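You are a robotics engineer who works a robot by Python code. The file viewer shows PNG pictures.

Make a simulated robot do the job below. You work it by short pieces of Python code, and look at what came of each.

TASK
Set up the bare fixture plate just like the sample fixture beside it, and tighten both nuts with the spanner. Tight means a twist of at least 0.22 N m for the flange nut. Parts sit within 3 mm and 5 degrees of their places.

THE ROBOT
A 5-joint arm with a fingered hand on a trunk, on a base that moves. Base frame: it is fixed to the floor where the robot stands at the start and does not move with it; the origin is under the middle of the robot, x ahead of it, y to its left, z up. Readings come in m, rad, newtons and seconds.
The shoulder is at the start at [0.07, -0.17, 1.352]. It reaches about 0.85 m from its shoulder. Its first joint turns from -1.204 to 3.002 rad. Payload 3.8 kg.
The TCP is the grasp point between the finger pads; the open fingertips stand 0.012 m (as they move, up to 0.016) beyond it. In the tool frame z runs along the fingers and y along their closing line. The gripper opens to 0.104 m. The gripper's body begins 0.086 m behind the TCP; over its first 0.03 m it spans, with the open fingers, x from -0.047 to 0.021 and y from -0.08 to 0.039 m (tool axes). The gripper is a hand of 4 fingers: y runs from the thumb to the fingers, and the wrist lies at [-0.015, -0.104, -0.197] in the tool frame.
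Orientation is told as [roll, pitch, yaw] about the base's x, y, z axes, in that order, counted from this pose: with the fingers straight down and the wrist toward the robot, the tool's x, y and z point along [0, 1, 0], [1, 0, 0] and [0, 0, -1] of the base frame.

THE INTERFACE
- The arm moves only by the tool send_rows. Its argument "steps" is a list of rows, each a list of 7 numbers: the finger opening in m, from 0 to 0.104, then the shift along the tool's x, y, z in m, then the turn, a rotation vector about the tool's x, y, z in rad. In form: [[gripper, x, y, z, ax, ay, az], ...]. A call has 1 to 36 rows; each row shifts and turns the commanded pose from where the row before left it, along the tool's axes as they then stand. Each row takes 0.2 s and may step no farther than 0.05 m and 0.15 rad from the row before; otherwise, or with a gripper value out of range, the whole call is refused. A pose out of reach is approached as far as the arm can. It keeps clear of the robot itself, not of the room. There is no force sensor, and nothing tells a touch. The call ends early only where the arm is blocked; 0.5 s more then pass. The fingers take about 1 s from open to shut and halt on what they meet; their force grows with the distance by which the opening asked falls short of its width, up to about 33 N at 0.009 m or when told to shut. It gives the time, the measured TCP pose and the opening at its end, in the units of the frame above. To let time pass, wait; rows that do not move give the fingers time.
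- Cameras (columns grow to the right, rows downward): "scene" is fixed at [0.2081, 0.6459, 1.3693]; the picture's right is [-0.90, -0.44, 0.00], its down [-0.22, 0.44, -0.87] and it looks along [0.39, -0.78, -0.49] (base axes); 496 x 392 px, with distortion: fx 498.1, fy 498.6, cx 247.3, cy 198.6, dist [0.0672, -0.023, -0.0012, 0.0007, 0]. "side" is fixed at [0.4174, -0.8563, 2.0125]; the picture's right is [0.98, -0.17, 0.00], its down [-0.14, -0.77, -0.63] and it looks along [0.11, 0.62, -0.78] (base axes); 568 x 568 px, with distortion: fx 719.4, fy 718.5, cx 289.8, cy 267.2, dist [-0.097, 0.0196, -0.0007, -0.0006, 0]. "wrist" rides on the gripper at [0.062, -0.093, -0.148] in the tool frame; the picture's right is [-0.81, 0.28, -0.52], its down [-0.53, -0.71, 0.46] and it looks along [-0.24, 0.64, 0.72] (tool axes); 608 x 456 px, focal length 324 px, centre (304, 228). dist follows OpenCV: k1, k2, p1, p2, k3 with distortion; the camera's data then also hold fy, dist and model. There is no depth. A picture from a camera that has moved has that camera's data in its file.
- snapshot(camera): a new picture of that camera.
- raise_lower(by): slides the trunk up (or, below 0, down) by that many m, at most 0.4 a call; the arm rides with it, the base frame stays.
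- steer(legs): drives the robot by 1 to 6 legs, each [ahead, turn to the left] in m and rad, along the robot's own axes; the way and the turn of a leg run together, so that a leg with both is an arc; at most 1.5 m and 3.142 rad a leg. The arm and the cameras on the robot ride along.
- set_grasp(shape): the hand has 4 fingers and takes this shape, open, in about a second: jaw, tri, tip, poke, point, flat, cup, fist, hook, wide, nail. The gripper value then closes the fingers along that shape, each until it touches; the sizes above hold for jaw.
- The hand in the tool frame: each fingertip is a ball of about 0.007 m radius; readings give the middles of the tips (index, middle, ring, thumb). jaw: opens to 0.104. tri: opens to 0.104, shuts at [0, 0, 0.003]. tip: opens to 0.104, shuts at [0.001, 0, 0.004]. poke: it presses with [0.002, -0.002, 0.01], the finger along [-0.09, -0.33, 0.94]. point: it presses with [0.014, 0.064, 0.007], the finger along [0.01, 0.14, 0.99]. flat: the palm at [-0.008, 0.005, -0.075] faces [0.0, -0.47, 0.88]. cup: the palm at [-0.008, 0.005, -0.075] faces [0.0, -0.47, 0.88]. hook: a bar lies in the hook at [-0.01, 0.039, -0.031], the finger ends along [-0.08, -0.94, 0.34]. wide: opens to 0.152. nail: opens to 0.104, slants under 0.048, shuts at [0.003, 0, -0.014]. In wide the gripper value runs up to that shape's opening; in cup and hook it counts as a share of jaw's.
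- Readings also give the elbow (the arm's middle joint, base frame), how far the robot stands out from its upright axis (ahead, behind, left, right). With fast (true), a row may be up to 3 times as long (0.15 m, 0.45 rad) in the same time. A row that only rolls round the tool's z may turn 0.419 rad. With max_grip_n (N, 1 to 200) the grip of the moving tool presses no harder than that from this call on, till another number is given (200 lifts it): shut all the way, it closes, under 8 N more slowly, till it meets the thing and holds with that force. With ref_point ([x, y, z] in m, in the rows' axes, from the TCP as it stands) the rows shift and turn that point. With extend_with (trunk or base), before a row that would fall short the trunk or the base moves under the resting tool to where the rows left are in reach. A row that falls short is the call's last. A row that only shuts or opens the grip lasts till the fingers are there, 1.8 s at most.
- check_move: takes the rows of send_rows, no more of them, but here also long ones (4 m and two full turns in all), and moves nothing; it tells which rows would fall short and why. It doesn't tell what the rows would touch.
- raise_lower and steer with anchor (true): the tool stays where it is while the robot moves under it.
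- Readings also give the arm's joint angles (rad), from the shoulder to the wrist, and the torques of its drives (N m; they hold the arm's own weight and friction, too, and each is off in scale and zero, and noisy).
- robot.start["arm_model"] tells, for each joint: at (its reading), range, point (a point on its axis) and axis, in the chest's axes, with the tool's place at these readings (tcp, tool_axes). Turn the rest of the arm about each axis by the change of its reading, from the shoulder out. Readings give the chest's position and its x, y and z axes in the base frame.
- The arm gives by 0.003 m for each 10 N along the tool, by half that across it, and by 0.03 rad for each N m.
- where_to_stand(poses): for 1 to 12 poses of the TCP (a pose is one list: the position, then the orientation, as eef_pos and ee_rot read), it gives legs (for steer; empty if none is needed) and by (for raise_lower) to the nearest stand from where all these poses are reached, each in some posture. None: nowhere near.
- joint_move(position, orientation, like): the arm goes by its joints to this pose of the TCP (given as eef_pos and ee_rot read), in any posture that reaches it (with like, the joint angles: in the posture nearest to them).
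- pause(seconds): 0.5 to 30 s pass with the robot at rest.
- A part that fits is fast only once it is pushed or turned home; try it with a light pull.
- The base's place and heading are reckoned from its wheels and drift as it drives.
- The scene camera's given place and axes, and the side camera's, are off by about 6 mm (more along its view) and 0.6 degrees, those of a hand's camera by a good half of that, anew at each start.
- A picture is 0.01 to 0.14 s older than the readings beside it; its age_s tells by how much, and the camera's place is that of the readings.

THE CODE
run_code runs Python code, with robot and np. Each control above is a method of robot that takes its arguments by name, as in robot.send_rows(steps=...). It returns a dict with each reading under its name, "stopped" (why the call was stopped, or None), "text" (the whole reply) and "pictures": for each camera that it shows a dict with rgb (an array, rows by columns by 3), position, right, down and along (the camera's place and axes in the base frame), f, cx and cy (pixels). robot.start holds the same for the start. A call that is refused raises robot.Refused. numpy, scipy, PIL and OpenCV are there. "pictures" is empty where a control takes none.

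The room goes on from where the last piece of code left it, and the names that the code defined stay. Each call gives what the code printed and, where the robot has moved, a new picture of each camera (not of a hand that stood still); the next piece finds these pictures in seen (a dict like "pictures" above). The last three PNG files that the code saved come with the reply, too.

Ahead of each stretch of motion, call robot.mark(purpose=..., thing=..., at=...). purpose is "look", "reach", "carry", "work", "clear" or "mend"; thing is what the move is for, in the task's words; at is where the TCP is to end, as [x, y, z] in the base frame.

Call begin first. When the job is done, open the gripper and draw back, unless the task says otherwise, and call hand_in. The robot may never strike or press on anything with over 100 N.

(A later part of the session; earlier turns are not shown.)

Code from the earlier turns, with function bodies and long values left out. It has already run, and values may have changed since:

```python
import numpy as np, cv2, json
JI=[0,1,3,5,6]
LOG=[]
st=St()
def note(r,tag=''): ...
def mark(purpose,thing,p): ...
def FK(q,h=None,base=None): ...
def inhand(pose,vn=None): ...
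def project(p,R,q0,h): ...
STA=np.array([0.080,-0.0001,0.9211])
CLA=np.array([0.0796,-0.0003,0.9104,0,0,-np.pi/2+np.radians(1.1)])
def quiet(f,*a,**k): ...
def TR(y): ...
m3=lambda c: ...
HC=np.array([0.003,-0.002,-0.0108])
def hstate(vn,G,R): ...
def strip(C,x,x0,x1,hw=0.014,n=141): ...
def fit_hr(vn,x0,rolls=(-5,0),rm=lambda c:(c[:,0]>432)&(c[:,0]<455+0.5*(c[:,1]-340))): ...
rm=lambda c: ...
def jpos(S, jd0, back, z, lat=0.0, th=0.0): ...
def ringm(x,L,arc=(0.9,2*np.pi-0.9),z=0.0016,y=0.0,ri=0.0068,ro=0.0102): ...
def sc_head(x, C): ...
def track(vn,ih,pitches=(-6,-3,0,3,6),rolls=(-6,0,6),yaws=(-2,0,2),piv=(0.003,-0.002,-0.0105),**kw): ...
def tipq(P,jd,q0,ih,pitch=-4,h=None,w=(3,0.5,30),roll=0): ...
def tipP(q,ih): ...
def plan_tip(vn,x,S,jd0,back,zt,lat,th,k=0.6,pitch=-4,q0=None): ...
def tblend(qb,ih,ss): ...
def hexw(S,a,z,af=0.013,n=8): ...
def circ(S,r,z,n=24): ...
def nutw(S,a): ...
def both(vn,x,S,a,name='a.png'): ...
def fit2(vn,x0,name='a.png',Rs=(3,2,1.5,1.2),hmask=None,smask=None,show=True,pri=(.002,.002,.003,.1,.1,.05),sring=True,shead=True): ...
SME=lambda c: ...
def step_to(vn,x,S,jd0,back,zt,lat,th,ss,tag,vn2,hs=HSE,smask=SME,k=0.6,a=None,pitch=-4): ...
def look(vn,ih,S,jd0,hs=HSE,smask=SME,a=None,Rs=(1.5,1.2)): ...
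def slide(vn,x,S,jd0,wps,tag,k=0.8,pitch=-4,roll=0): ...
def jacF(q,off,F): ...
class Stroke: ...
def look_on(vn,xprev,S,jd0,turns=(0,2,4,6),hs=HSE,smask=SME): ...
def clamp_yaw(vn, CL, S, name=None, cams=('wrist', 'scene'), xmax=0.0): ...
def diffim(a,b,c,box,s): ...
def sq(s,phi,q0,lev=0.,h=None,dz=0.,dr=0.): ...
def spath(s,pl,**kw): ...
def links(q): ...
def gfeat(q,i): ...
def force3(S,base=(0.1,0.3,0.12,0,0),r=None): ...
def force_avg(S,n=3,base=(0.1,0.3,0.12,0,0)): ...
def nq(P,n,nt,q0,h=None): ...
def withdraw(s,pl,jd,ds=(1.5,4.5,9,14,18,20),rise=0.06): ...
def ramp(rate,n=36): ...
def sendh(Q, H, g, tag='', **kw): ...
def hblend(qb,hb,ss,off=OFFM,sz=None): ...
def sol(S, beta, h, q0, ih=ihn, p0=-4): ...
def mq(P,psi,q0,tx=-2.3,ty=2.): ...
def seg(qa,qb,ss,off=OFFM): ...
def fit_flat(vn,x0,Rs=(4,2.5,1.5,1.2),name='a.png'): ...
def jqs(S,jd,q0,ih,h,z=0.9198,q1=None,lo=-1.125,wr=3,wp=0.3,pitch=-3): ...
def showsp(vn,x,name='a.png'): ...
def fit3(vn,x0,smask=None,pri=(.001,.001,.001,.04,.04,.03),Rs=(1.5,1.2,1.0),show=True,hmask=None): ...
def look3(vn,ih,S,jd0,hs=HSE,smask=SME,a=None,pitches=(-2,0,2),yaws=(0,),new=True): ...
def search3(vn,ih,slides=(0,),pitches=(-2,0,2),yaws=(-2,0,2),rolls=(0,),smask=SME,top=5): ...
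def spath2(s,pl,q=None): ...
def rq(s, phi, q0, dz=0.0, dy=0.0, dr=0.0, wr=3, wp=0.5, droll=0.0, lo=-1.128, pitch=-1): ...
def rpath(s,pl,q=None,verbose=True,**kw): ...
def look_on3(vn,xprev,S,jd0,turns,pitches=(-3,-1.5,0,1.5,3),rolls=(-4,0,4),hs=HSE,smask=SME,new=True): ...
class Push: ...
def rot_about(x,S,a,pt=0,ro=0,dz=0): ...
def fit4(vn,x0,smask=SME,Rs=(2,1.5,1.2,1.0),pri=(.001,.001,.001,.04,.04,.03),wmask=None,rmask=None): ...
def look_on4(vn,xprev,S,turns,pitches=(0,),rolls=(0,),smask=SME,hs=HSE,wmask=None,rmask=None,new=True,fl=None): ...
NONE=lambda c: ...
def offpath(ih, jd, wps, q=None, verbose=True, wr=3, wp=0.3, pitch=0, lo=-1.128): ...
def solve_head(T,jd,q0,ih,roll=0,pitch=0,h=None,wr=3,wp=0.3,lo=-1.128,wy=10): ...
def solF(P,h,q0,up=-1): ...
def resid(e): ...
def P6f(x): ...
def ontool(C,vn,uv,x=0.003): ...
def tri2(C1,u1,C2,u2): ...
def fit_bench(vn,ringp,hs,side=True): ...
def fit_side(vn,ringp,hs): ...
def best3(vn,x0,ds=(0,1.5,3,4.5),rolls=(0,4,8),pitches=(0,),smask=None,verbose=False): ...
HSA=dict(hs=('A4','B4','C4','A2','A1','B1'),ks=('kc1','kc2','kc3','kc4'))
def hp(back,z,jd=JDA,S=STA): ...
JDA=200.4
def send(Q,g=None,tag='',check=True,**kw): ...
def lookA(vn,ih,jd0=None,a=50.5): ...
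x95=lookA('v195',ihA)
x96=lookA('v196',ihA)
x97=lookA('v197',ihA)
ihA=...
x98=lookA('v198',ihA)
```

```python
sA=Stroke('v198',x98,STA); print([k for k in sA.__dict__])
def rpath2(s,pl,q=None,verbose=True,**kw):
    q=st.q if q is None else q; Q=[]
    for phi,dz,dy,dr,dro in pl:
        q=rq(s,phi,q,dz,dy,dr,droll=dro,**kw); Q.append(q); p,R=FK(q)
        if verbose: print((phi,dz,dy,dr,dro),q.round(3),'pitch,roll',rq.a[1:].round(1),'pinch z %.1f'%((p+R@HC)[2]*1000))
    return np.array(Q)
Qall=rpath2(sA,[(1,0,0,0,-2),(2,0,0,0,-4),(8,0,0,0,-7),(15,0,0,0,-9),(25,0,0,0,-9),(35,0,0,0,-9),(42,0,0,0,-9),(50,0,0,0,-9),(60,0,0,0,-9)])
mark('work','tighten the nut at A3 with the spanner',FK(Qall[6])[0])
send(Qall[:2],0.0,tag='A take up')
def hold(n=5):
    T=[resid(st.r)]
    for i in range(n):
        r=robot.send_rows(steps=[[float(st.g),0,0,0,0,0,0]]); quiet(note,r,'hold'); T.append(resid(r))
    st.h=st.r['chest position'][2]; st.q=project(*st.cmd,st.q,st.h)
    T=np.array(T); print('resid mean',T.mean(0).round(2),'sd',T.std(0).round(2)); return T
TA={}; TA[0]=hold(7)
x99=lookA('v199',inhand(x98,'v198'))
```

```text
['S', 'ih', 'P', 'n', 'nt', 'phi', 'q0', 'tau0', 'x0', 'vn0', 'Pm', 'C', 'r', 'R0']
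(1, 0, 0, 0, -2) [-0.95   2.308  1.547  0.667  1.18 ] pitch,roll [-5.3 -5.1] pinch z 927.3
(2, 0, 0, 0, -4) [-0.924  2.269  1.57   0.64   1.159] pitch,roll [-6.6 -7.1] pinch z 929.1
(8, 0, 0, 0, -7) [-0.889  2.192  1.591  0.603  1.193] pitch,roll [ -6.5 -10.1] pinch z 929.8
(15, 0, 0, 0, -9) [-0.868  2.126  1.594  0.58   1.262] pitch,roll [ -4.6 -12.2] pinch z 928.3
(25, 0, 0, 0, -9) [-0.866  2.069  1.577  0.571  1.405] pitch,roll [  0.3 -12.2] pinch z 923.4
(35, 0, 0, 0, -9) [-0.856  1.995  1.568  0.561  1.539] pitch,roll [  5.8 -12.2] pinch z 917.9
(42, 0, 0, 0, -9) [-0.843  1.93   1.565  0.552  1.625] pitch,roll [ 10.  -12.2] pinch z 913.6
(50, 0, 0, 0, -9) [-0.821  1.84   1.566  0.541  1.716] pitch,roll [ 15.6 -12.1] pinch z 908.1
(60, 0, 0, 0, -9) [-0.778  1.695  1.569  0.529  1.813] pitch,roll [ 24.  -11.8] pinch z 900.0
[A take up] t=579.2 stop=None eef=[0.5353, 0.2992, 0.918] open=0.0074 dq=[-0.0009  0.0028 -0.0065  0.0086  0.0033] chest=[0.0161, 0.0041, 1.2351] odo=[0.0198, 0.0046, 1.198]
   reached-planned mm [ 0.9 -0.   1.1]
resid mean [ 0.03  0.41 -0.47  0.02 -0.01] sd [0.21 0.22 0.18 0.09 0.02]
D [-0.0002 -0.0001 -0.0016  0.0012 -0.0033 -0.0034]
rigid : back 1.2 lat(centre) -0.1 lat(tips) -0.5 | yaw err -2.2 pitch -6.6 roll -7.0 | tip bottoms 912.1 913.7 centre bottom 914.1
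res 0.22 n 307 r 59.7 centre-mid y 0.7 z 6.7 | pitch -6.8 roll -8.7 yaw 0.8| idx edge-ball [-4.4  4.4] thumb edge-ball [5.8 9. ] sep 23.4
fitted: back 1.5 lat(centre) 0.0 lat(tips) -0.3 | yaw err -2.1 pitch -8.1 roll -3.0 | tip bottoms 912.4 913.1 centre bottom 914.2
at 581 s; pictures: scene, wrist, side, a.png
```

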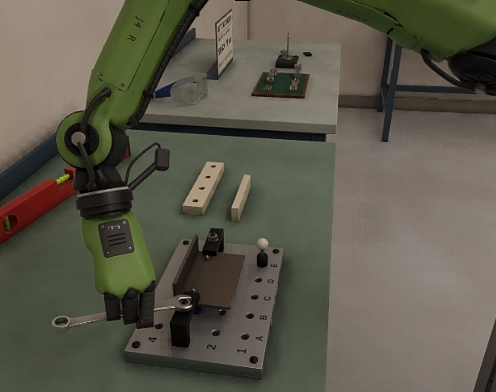

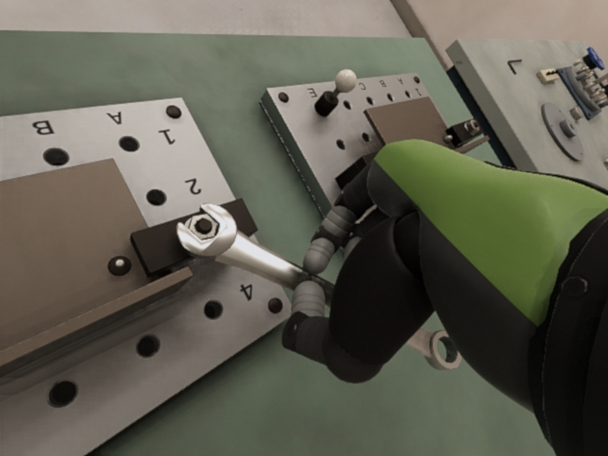

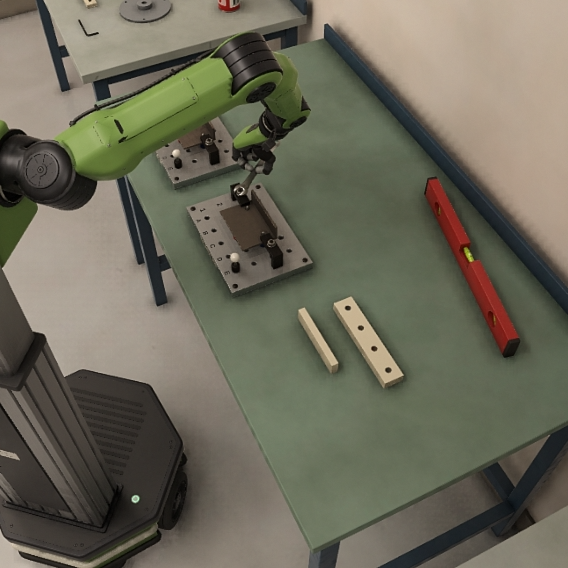

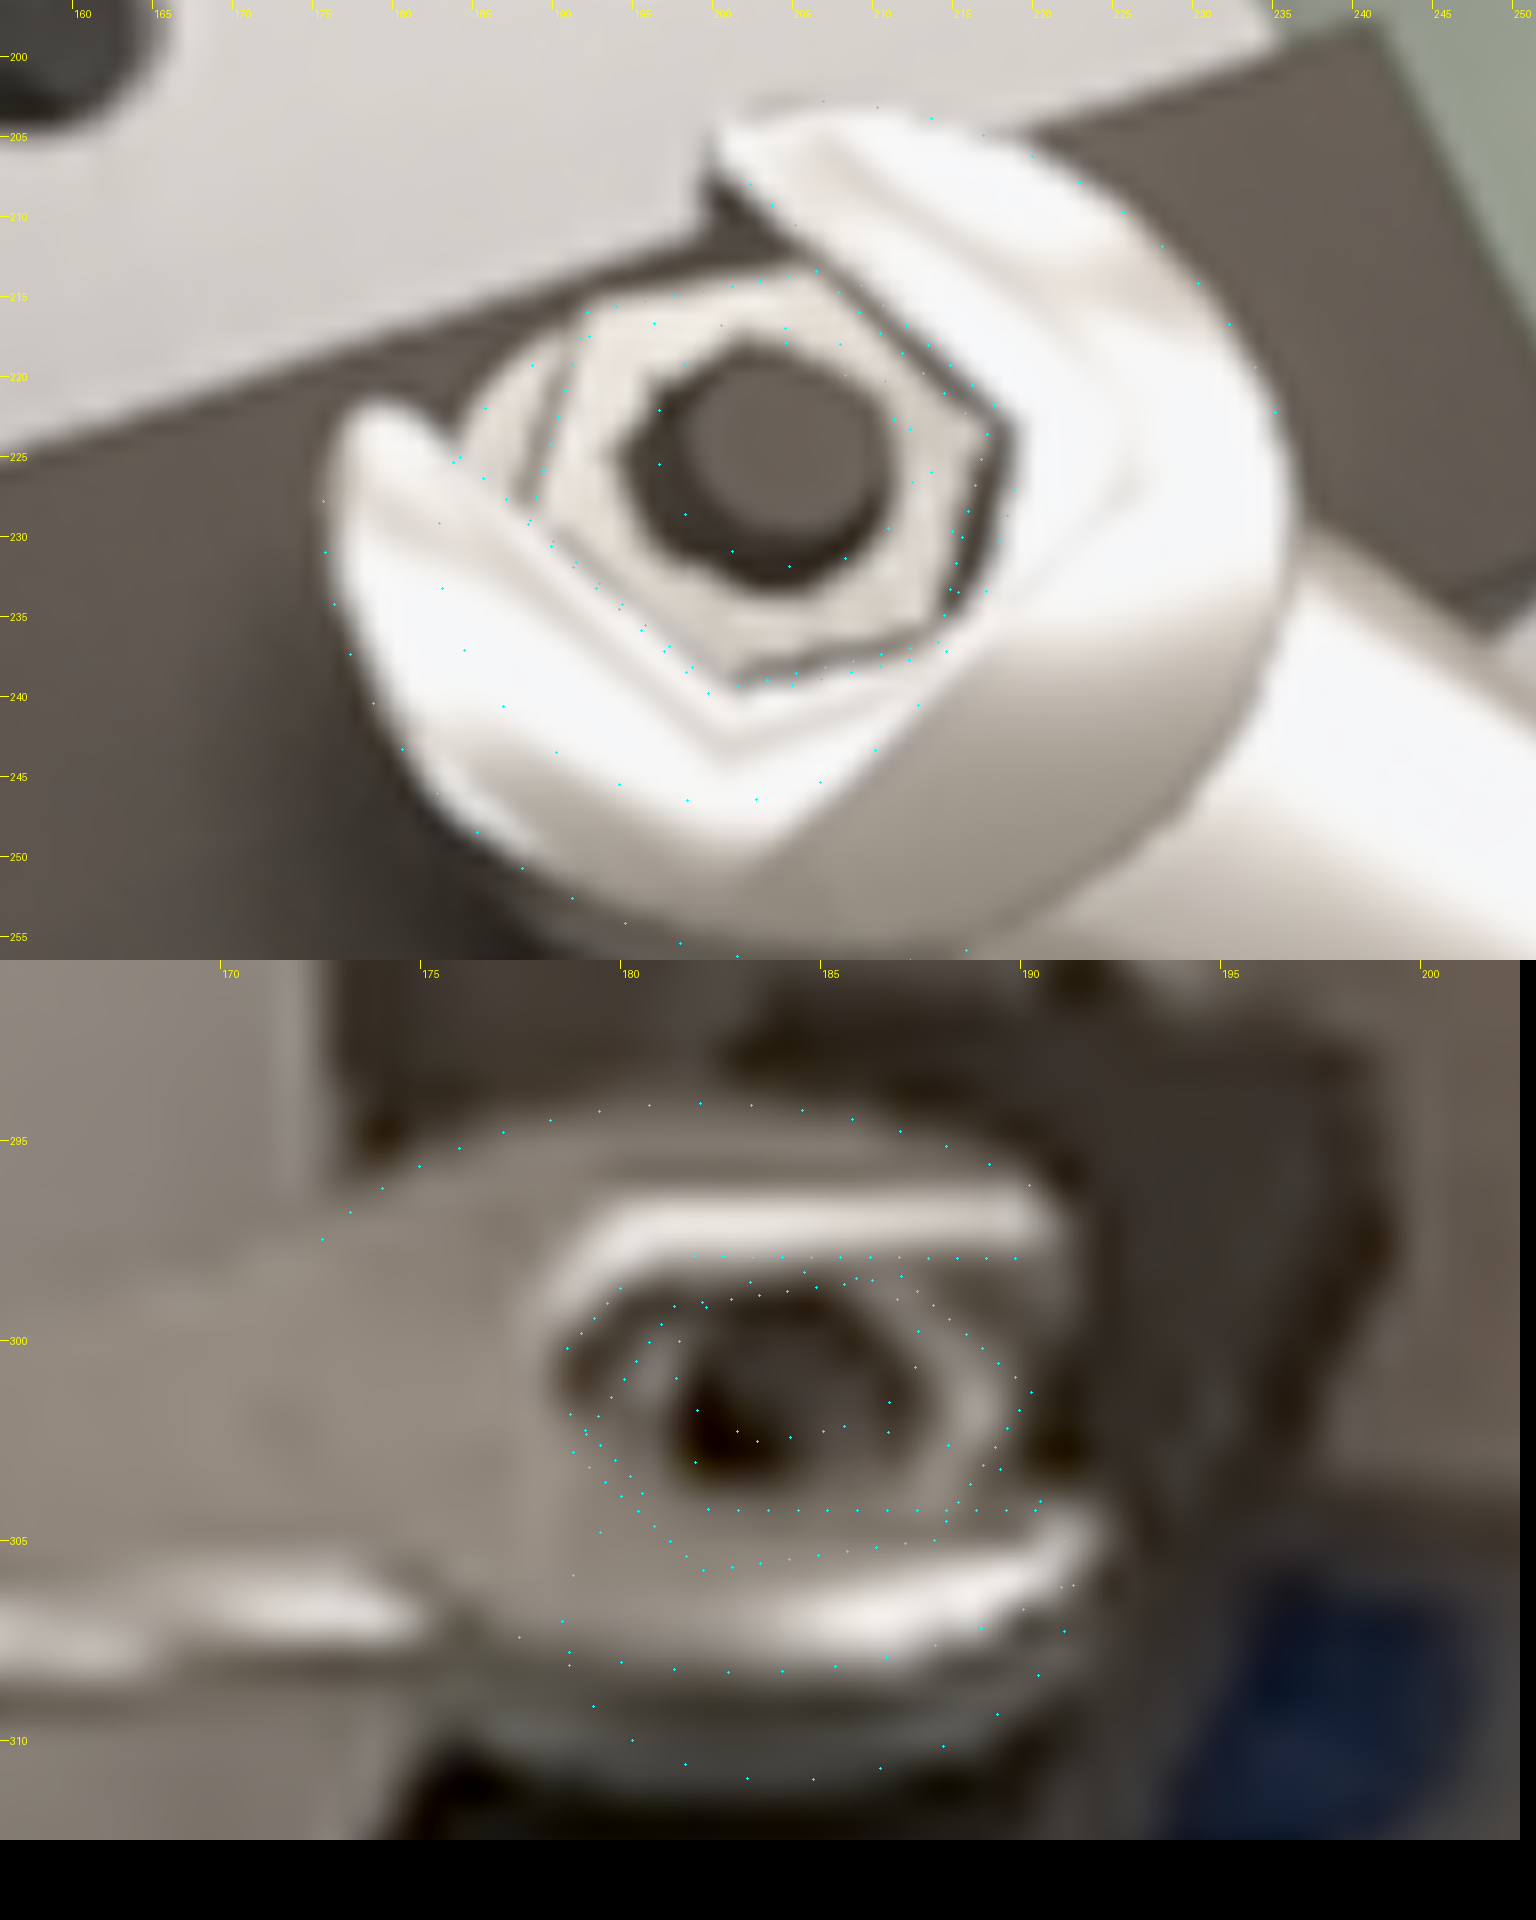

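```python
i0=[i for i,e in enumerate(LOG) if e['tag']=='level for A'][0]
for e in LOG[i0:]:
    if e['tag']!='hold': print(e['tag'],resid(e).round(2))
sA2=Stroke('v199',x99,STA)
Q=rpath2(sA2,[(2,0,0,0,-1),(5,0,0,-0.3,-2.5),(9,0,0,-0.5,-3.5),(13,0,0,-0.5,-4),(16,0,0,-0.5,-4)])
send(Q,0.0,tag='A turn 1'); print(st.r['fingertips'][0],st.r['fingertips'][3])
TA[1]=hold(5)
def lookS(vn,xprev,turns,pitches=(0,),rolls=(0,)):
    y=look_on4(vn,xprev,STA,turns,pitches,rolls,smask=None,hs=HSA); return y
x100=lookS('v200',x99,(12,14,16),(0,2,4),(-3,0))
clamp_yaw('v200',CLA,STA)
def fA(T,base,S=STA):
    r=dict(st.r); q=np.array(r['joint angles'])[JI]; g=np.array(r['joint torques'])[JI]-resid(r); jt_=np.zeros(7); jt_[JI]=g+T.mean(0); r['joint torques']=jt_; return force3(S,base,r)
fA(TA[1],TA[0].mean(0))
```

```text
level for A [ 0.29  0.07 -0.71  0.13  0.03]
trunk [-0.3  -0.02 -0.11 -0.09 -0.02]
entry A [-0.01  0.09 -0.17 -0.04 -0.04]
jaw on A [-1.51 -0.02  0.78  0.82  0.13]
ease back [-0.38 -0.23 -0.63  0.16 -0.03]
line up [ 0.01  0.42 -0.38  0.03 -0.04]
centre [ 0.51  0.   -0.38  0.13  0.06]
tips to hex [-0.03  0.55 -0.58  0.14  0.05]
jaw on A [-0.22  1.02 -0.35  0.13  0.03]
jaw home A [ 0.08  0.49 -0.6   0.2   0.  ]
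A take up [-0.03  0.47 -0.04  0.2  -0.04]
(2, 0, 0, 0, -1) [-0.914  2.246  1.577  0.628  1.172] pitch,roll [-8.1 -4. ] pinch z 929.3
(5, 0, 0, -0.3, -2.5) [-0.897  2.208  1.587  0.61   1.189] pitch,roll [-8.  -5.5] pinch z 929.5
(9, 0, 0, -0.5, -3.5) [-0.886  2.173  1.589  0.597  1.23 ] pitch,roll [-6.9 -6.6] pinch z 928.7
(13, 0, 0, -0.5, -4) [-0.881  2.145  1.586  0.59   1.28 ] pitch,roll [-5.5 -7.1] pinch z 927.4
(16, 0, 0, -0.5, -4) [-0.88   2.129  1.58   0.587  1.323] pitch,roll [-4.1 -7.1] pinch z 926.1
[A turn 1] t=582.8 stop=None eef=[0.5473, 0.2889, 0.9138] open=0.0075 dq=[ 0.0003  0.0059 -0.0023  0.0033  0.0001] chest=[0.0153, 0.0046, 1.2341] odo=[0.0198, 0.0046, 1.198]
   reached-planned mm [0.6 1.  0.3]
[0.0041, 0.0106, -0.0127] [0.0016, -0.0122, -0.0161]
resid mean [-0.6  -0.05 -0.4   0.1  -0.02] sd [0.18 0.18 0.2  0.03 0.02]
D [-0.0002  0.0005 -0.0002  0.0001 -0.0008 -0.001 ]
res 0.20 n 306 r 59.6 centre-mid y 0.8 z 5.1 | pitch -7.9 roll -3.6 yaw -0.6| idx edge-ball [-4.1  3. ] thumb edge-ball [5.6 7.2] sep 23.2
jaw dir 183.8 back 1.6 lat(centre) 0.1 lat(tips) 0.1 | yaw err 0.0 pitch -6.6 roll -2.3 | tip bottoms 912.6 913.1 centre bottom 914.0
v200 ['wrist yaw off -1.74 (res 0.09 n 24) shift [0.3 0.2]', 'scene yaw off -1.83 (res 0.11 n 51) shift [0.4 0.9]']
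torque residual [-0.63 -0.46  0.07  0.08 -0.01] per N [-0.18 -0.18 -0.17 -0.03 -0.01] -> push, outward, up [ 1.7 -0.7 -0.3] +- [1.5 0.5 0.9] twist 0.10 Nm
at 584 s; pictures: scene, wrist, side, a.png, b.png
```

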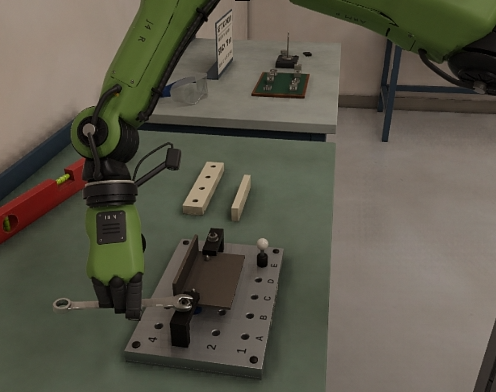

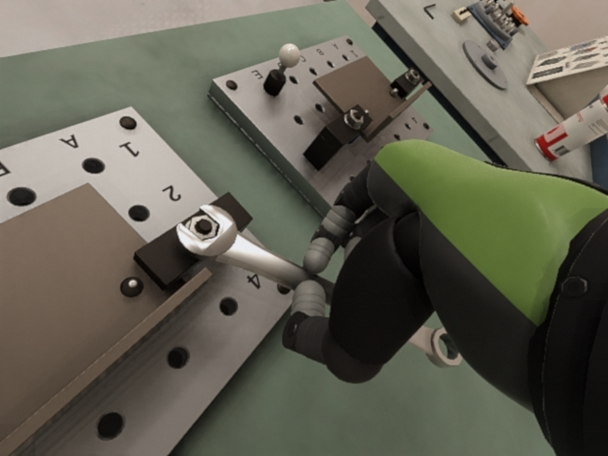

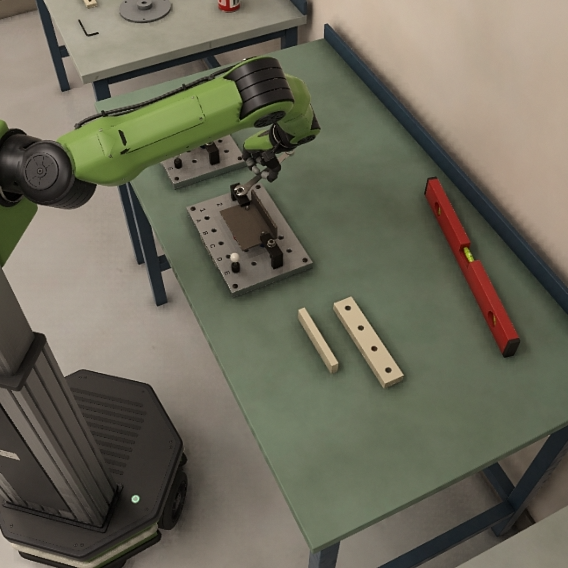

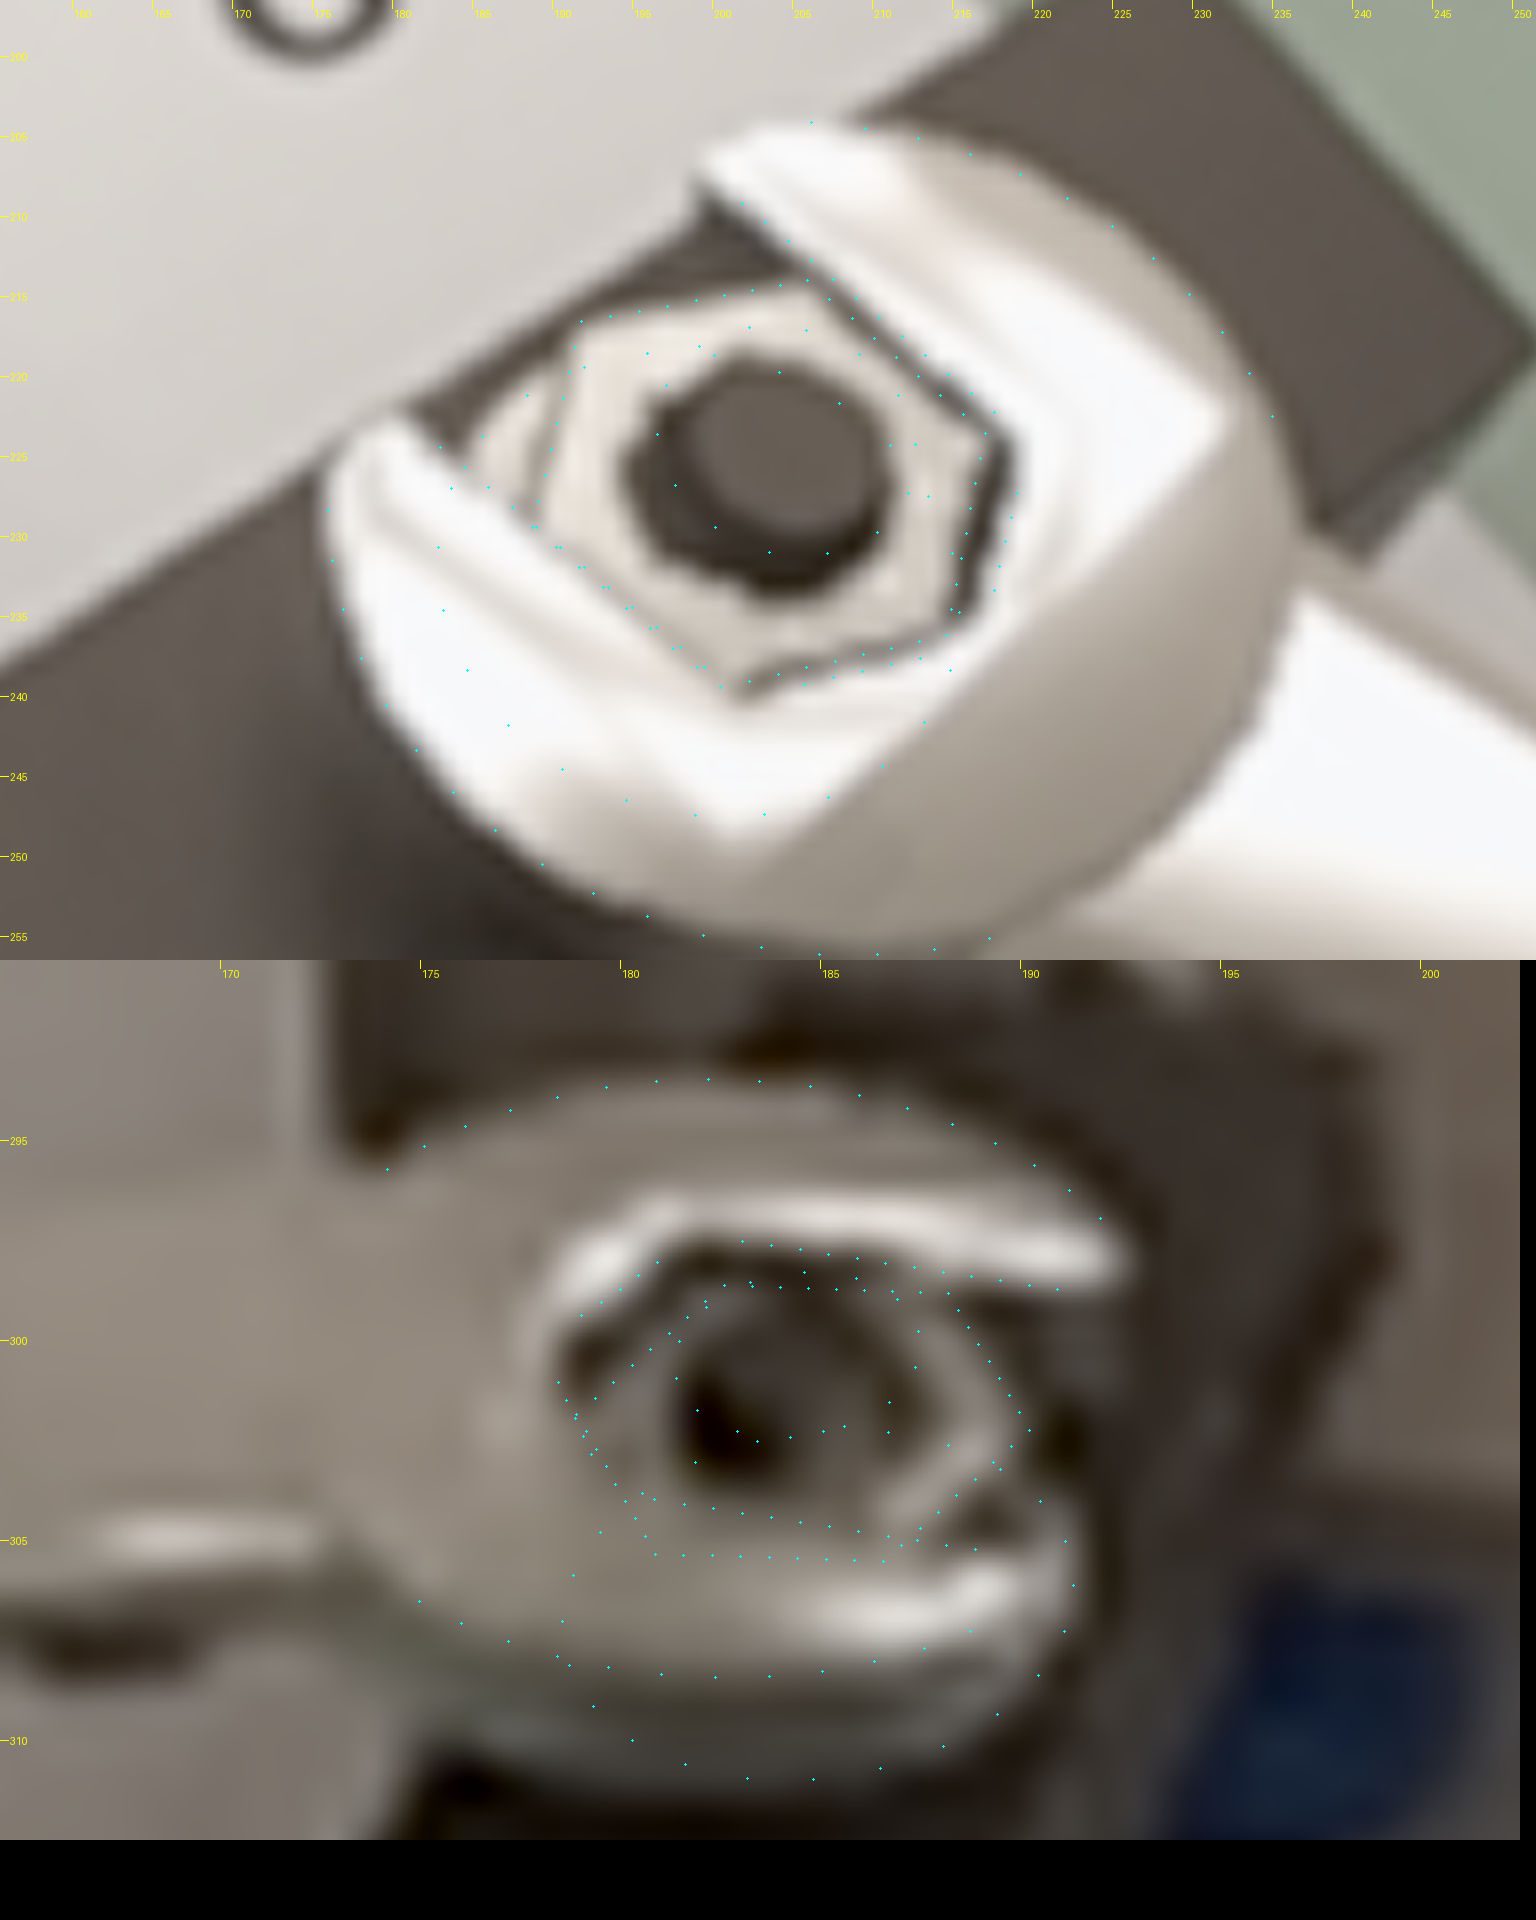

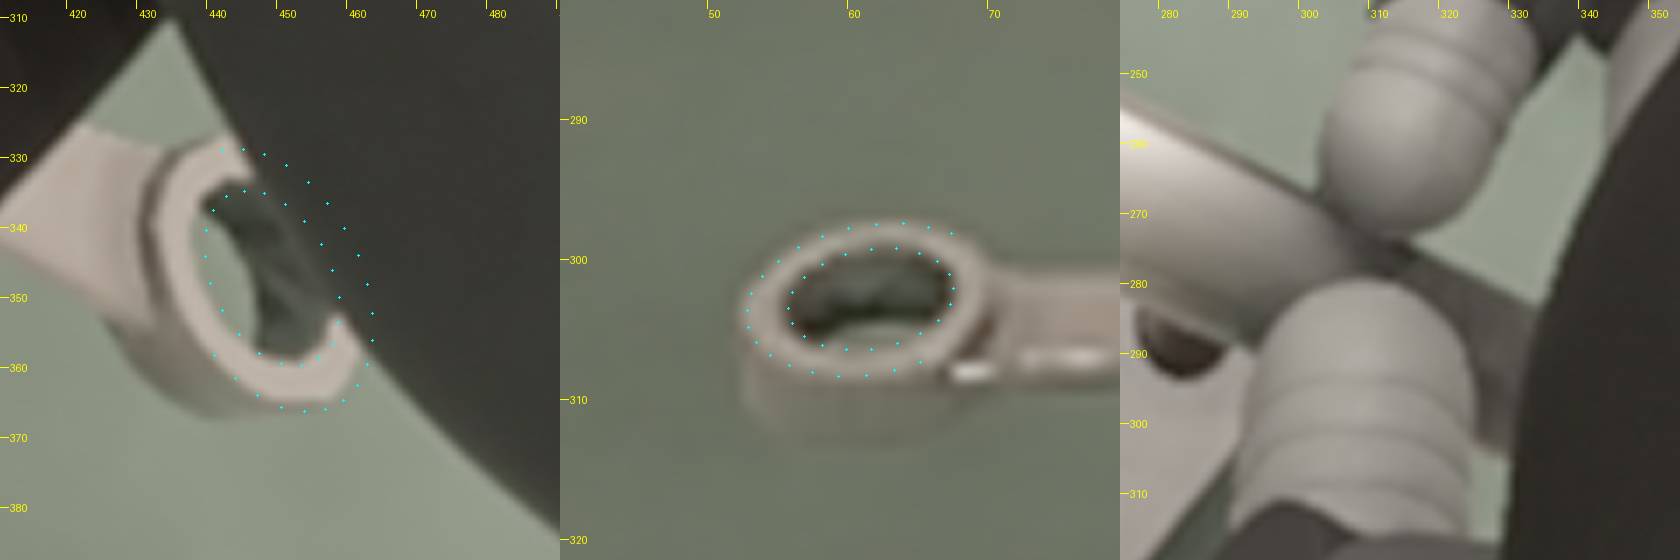

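```python
sA3=Stroke('v200',x100,STA)
Q=rpath2(sA3,[(2,0,0,0,0),(6,-0.1,0,-0.2,0),(10,-0.2,0,-0.4,0),(14,-0.3,0,-0.5,0),(17,-0.4,0,-0.5,0)])
send(Q,0.0,tag='A turn 2'); print(st.r['fingertips'][0],st.r['fingertips'][3])
TA[2]=hold(5)
x101=lookS('v201',x100,(14,16,18),(5,8,11),(-3,0))
clamp_yaw('v201',CLA,STA)
BA=np.array([0.02,0.38,-0.42,0.08,0.0]); fA(TA[2],BA)
```

```text
(2, 0, 0, 0, 0) [-0.88   2.12   1.575  0.587  1.354] pitch,roll [-5.4 -2.4] pinch z 924.8
(6, -0.1, 0, -0.2, 0) [-0.879  2.096  1.57   0.584  1.41 ] pitch,roll [-3.5 -2.4] pinch z 922.7
(10, -0.2, 0, -0.4, 0) [-0.876  2.07   1.566  0.58   1.465] pitch,roll [-1.5 -2.5] pinch z 920.5
(14, -0.3, 0, -0.5, 0) [-0.873  2.041  1.562  0.575  1.519] pitch,roll [ 0.6 -2.5] pinch z 918.3
(17, -0.4, 0, -0.5, 0) [-0.869  2.018  1.561  0.571  1.558] pitch,roll [ 2.2 -2.5] pinch z 916.6
[A turn 2] t=585.7 stop=None eef=[0.5545, 0.2709, 0.9057] open=0.0075 dq=[ 0.0022  0.0003 -0.0036  0.0031  0.0022] chest=[0.0155, 0.0045, 1.2341] odo=[0.0198, 0.0047, 1.198]
   reached-planned mm [1.4 0.3 1.3]
[0.0041, 0.0099, -0.0124] [0.0021, -0.0132, -0.0165]
resid mean [-1.23 -0.42  0.53  0.46  0.02] sd [0.19 0.18 0.06 0.03 0.03]
D [ 0.0004  0.0002 -0.0008 -0.0001 -0.0013 -0.0022]
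res 0.16 n 301 r 59.6 centre-mid y 1.1 z 4.6 | pitch -8.1 roll -6.2 yaw -1.2| idx edge-ball [-3.8  2.2] thumb edge-ball [5.9 7. ] sep 23.2
jaw dir 167.0 back 1.4 lat(centre) 0.1 lat(tips) 0.1 | yaw err 0.0 pitch 2.7 roll -5.2 | tip bottoms 913.7 914.9 centre bottom 913.8
v201 ['wrist yaw off -1.49 (res 0.10 n 20) shift [0.4 0.1]', 'scene yaw off -1.89 (res 0.10 n 51) shift [0.4 1. ]']
torque residual [-1.25 -0.8   0.95  0.38  0.02] per N [-0.25 -0.19 -0.09  0.01 -0.01] -> push, outward, up [ 1.8 -2.  -0.9] +- [1.5 0.4 0.9] twist 0.11 Nm
at 587 s; pictures: scene, wrist, side, a.png, b.png
```

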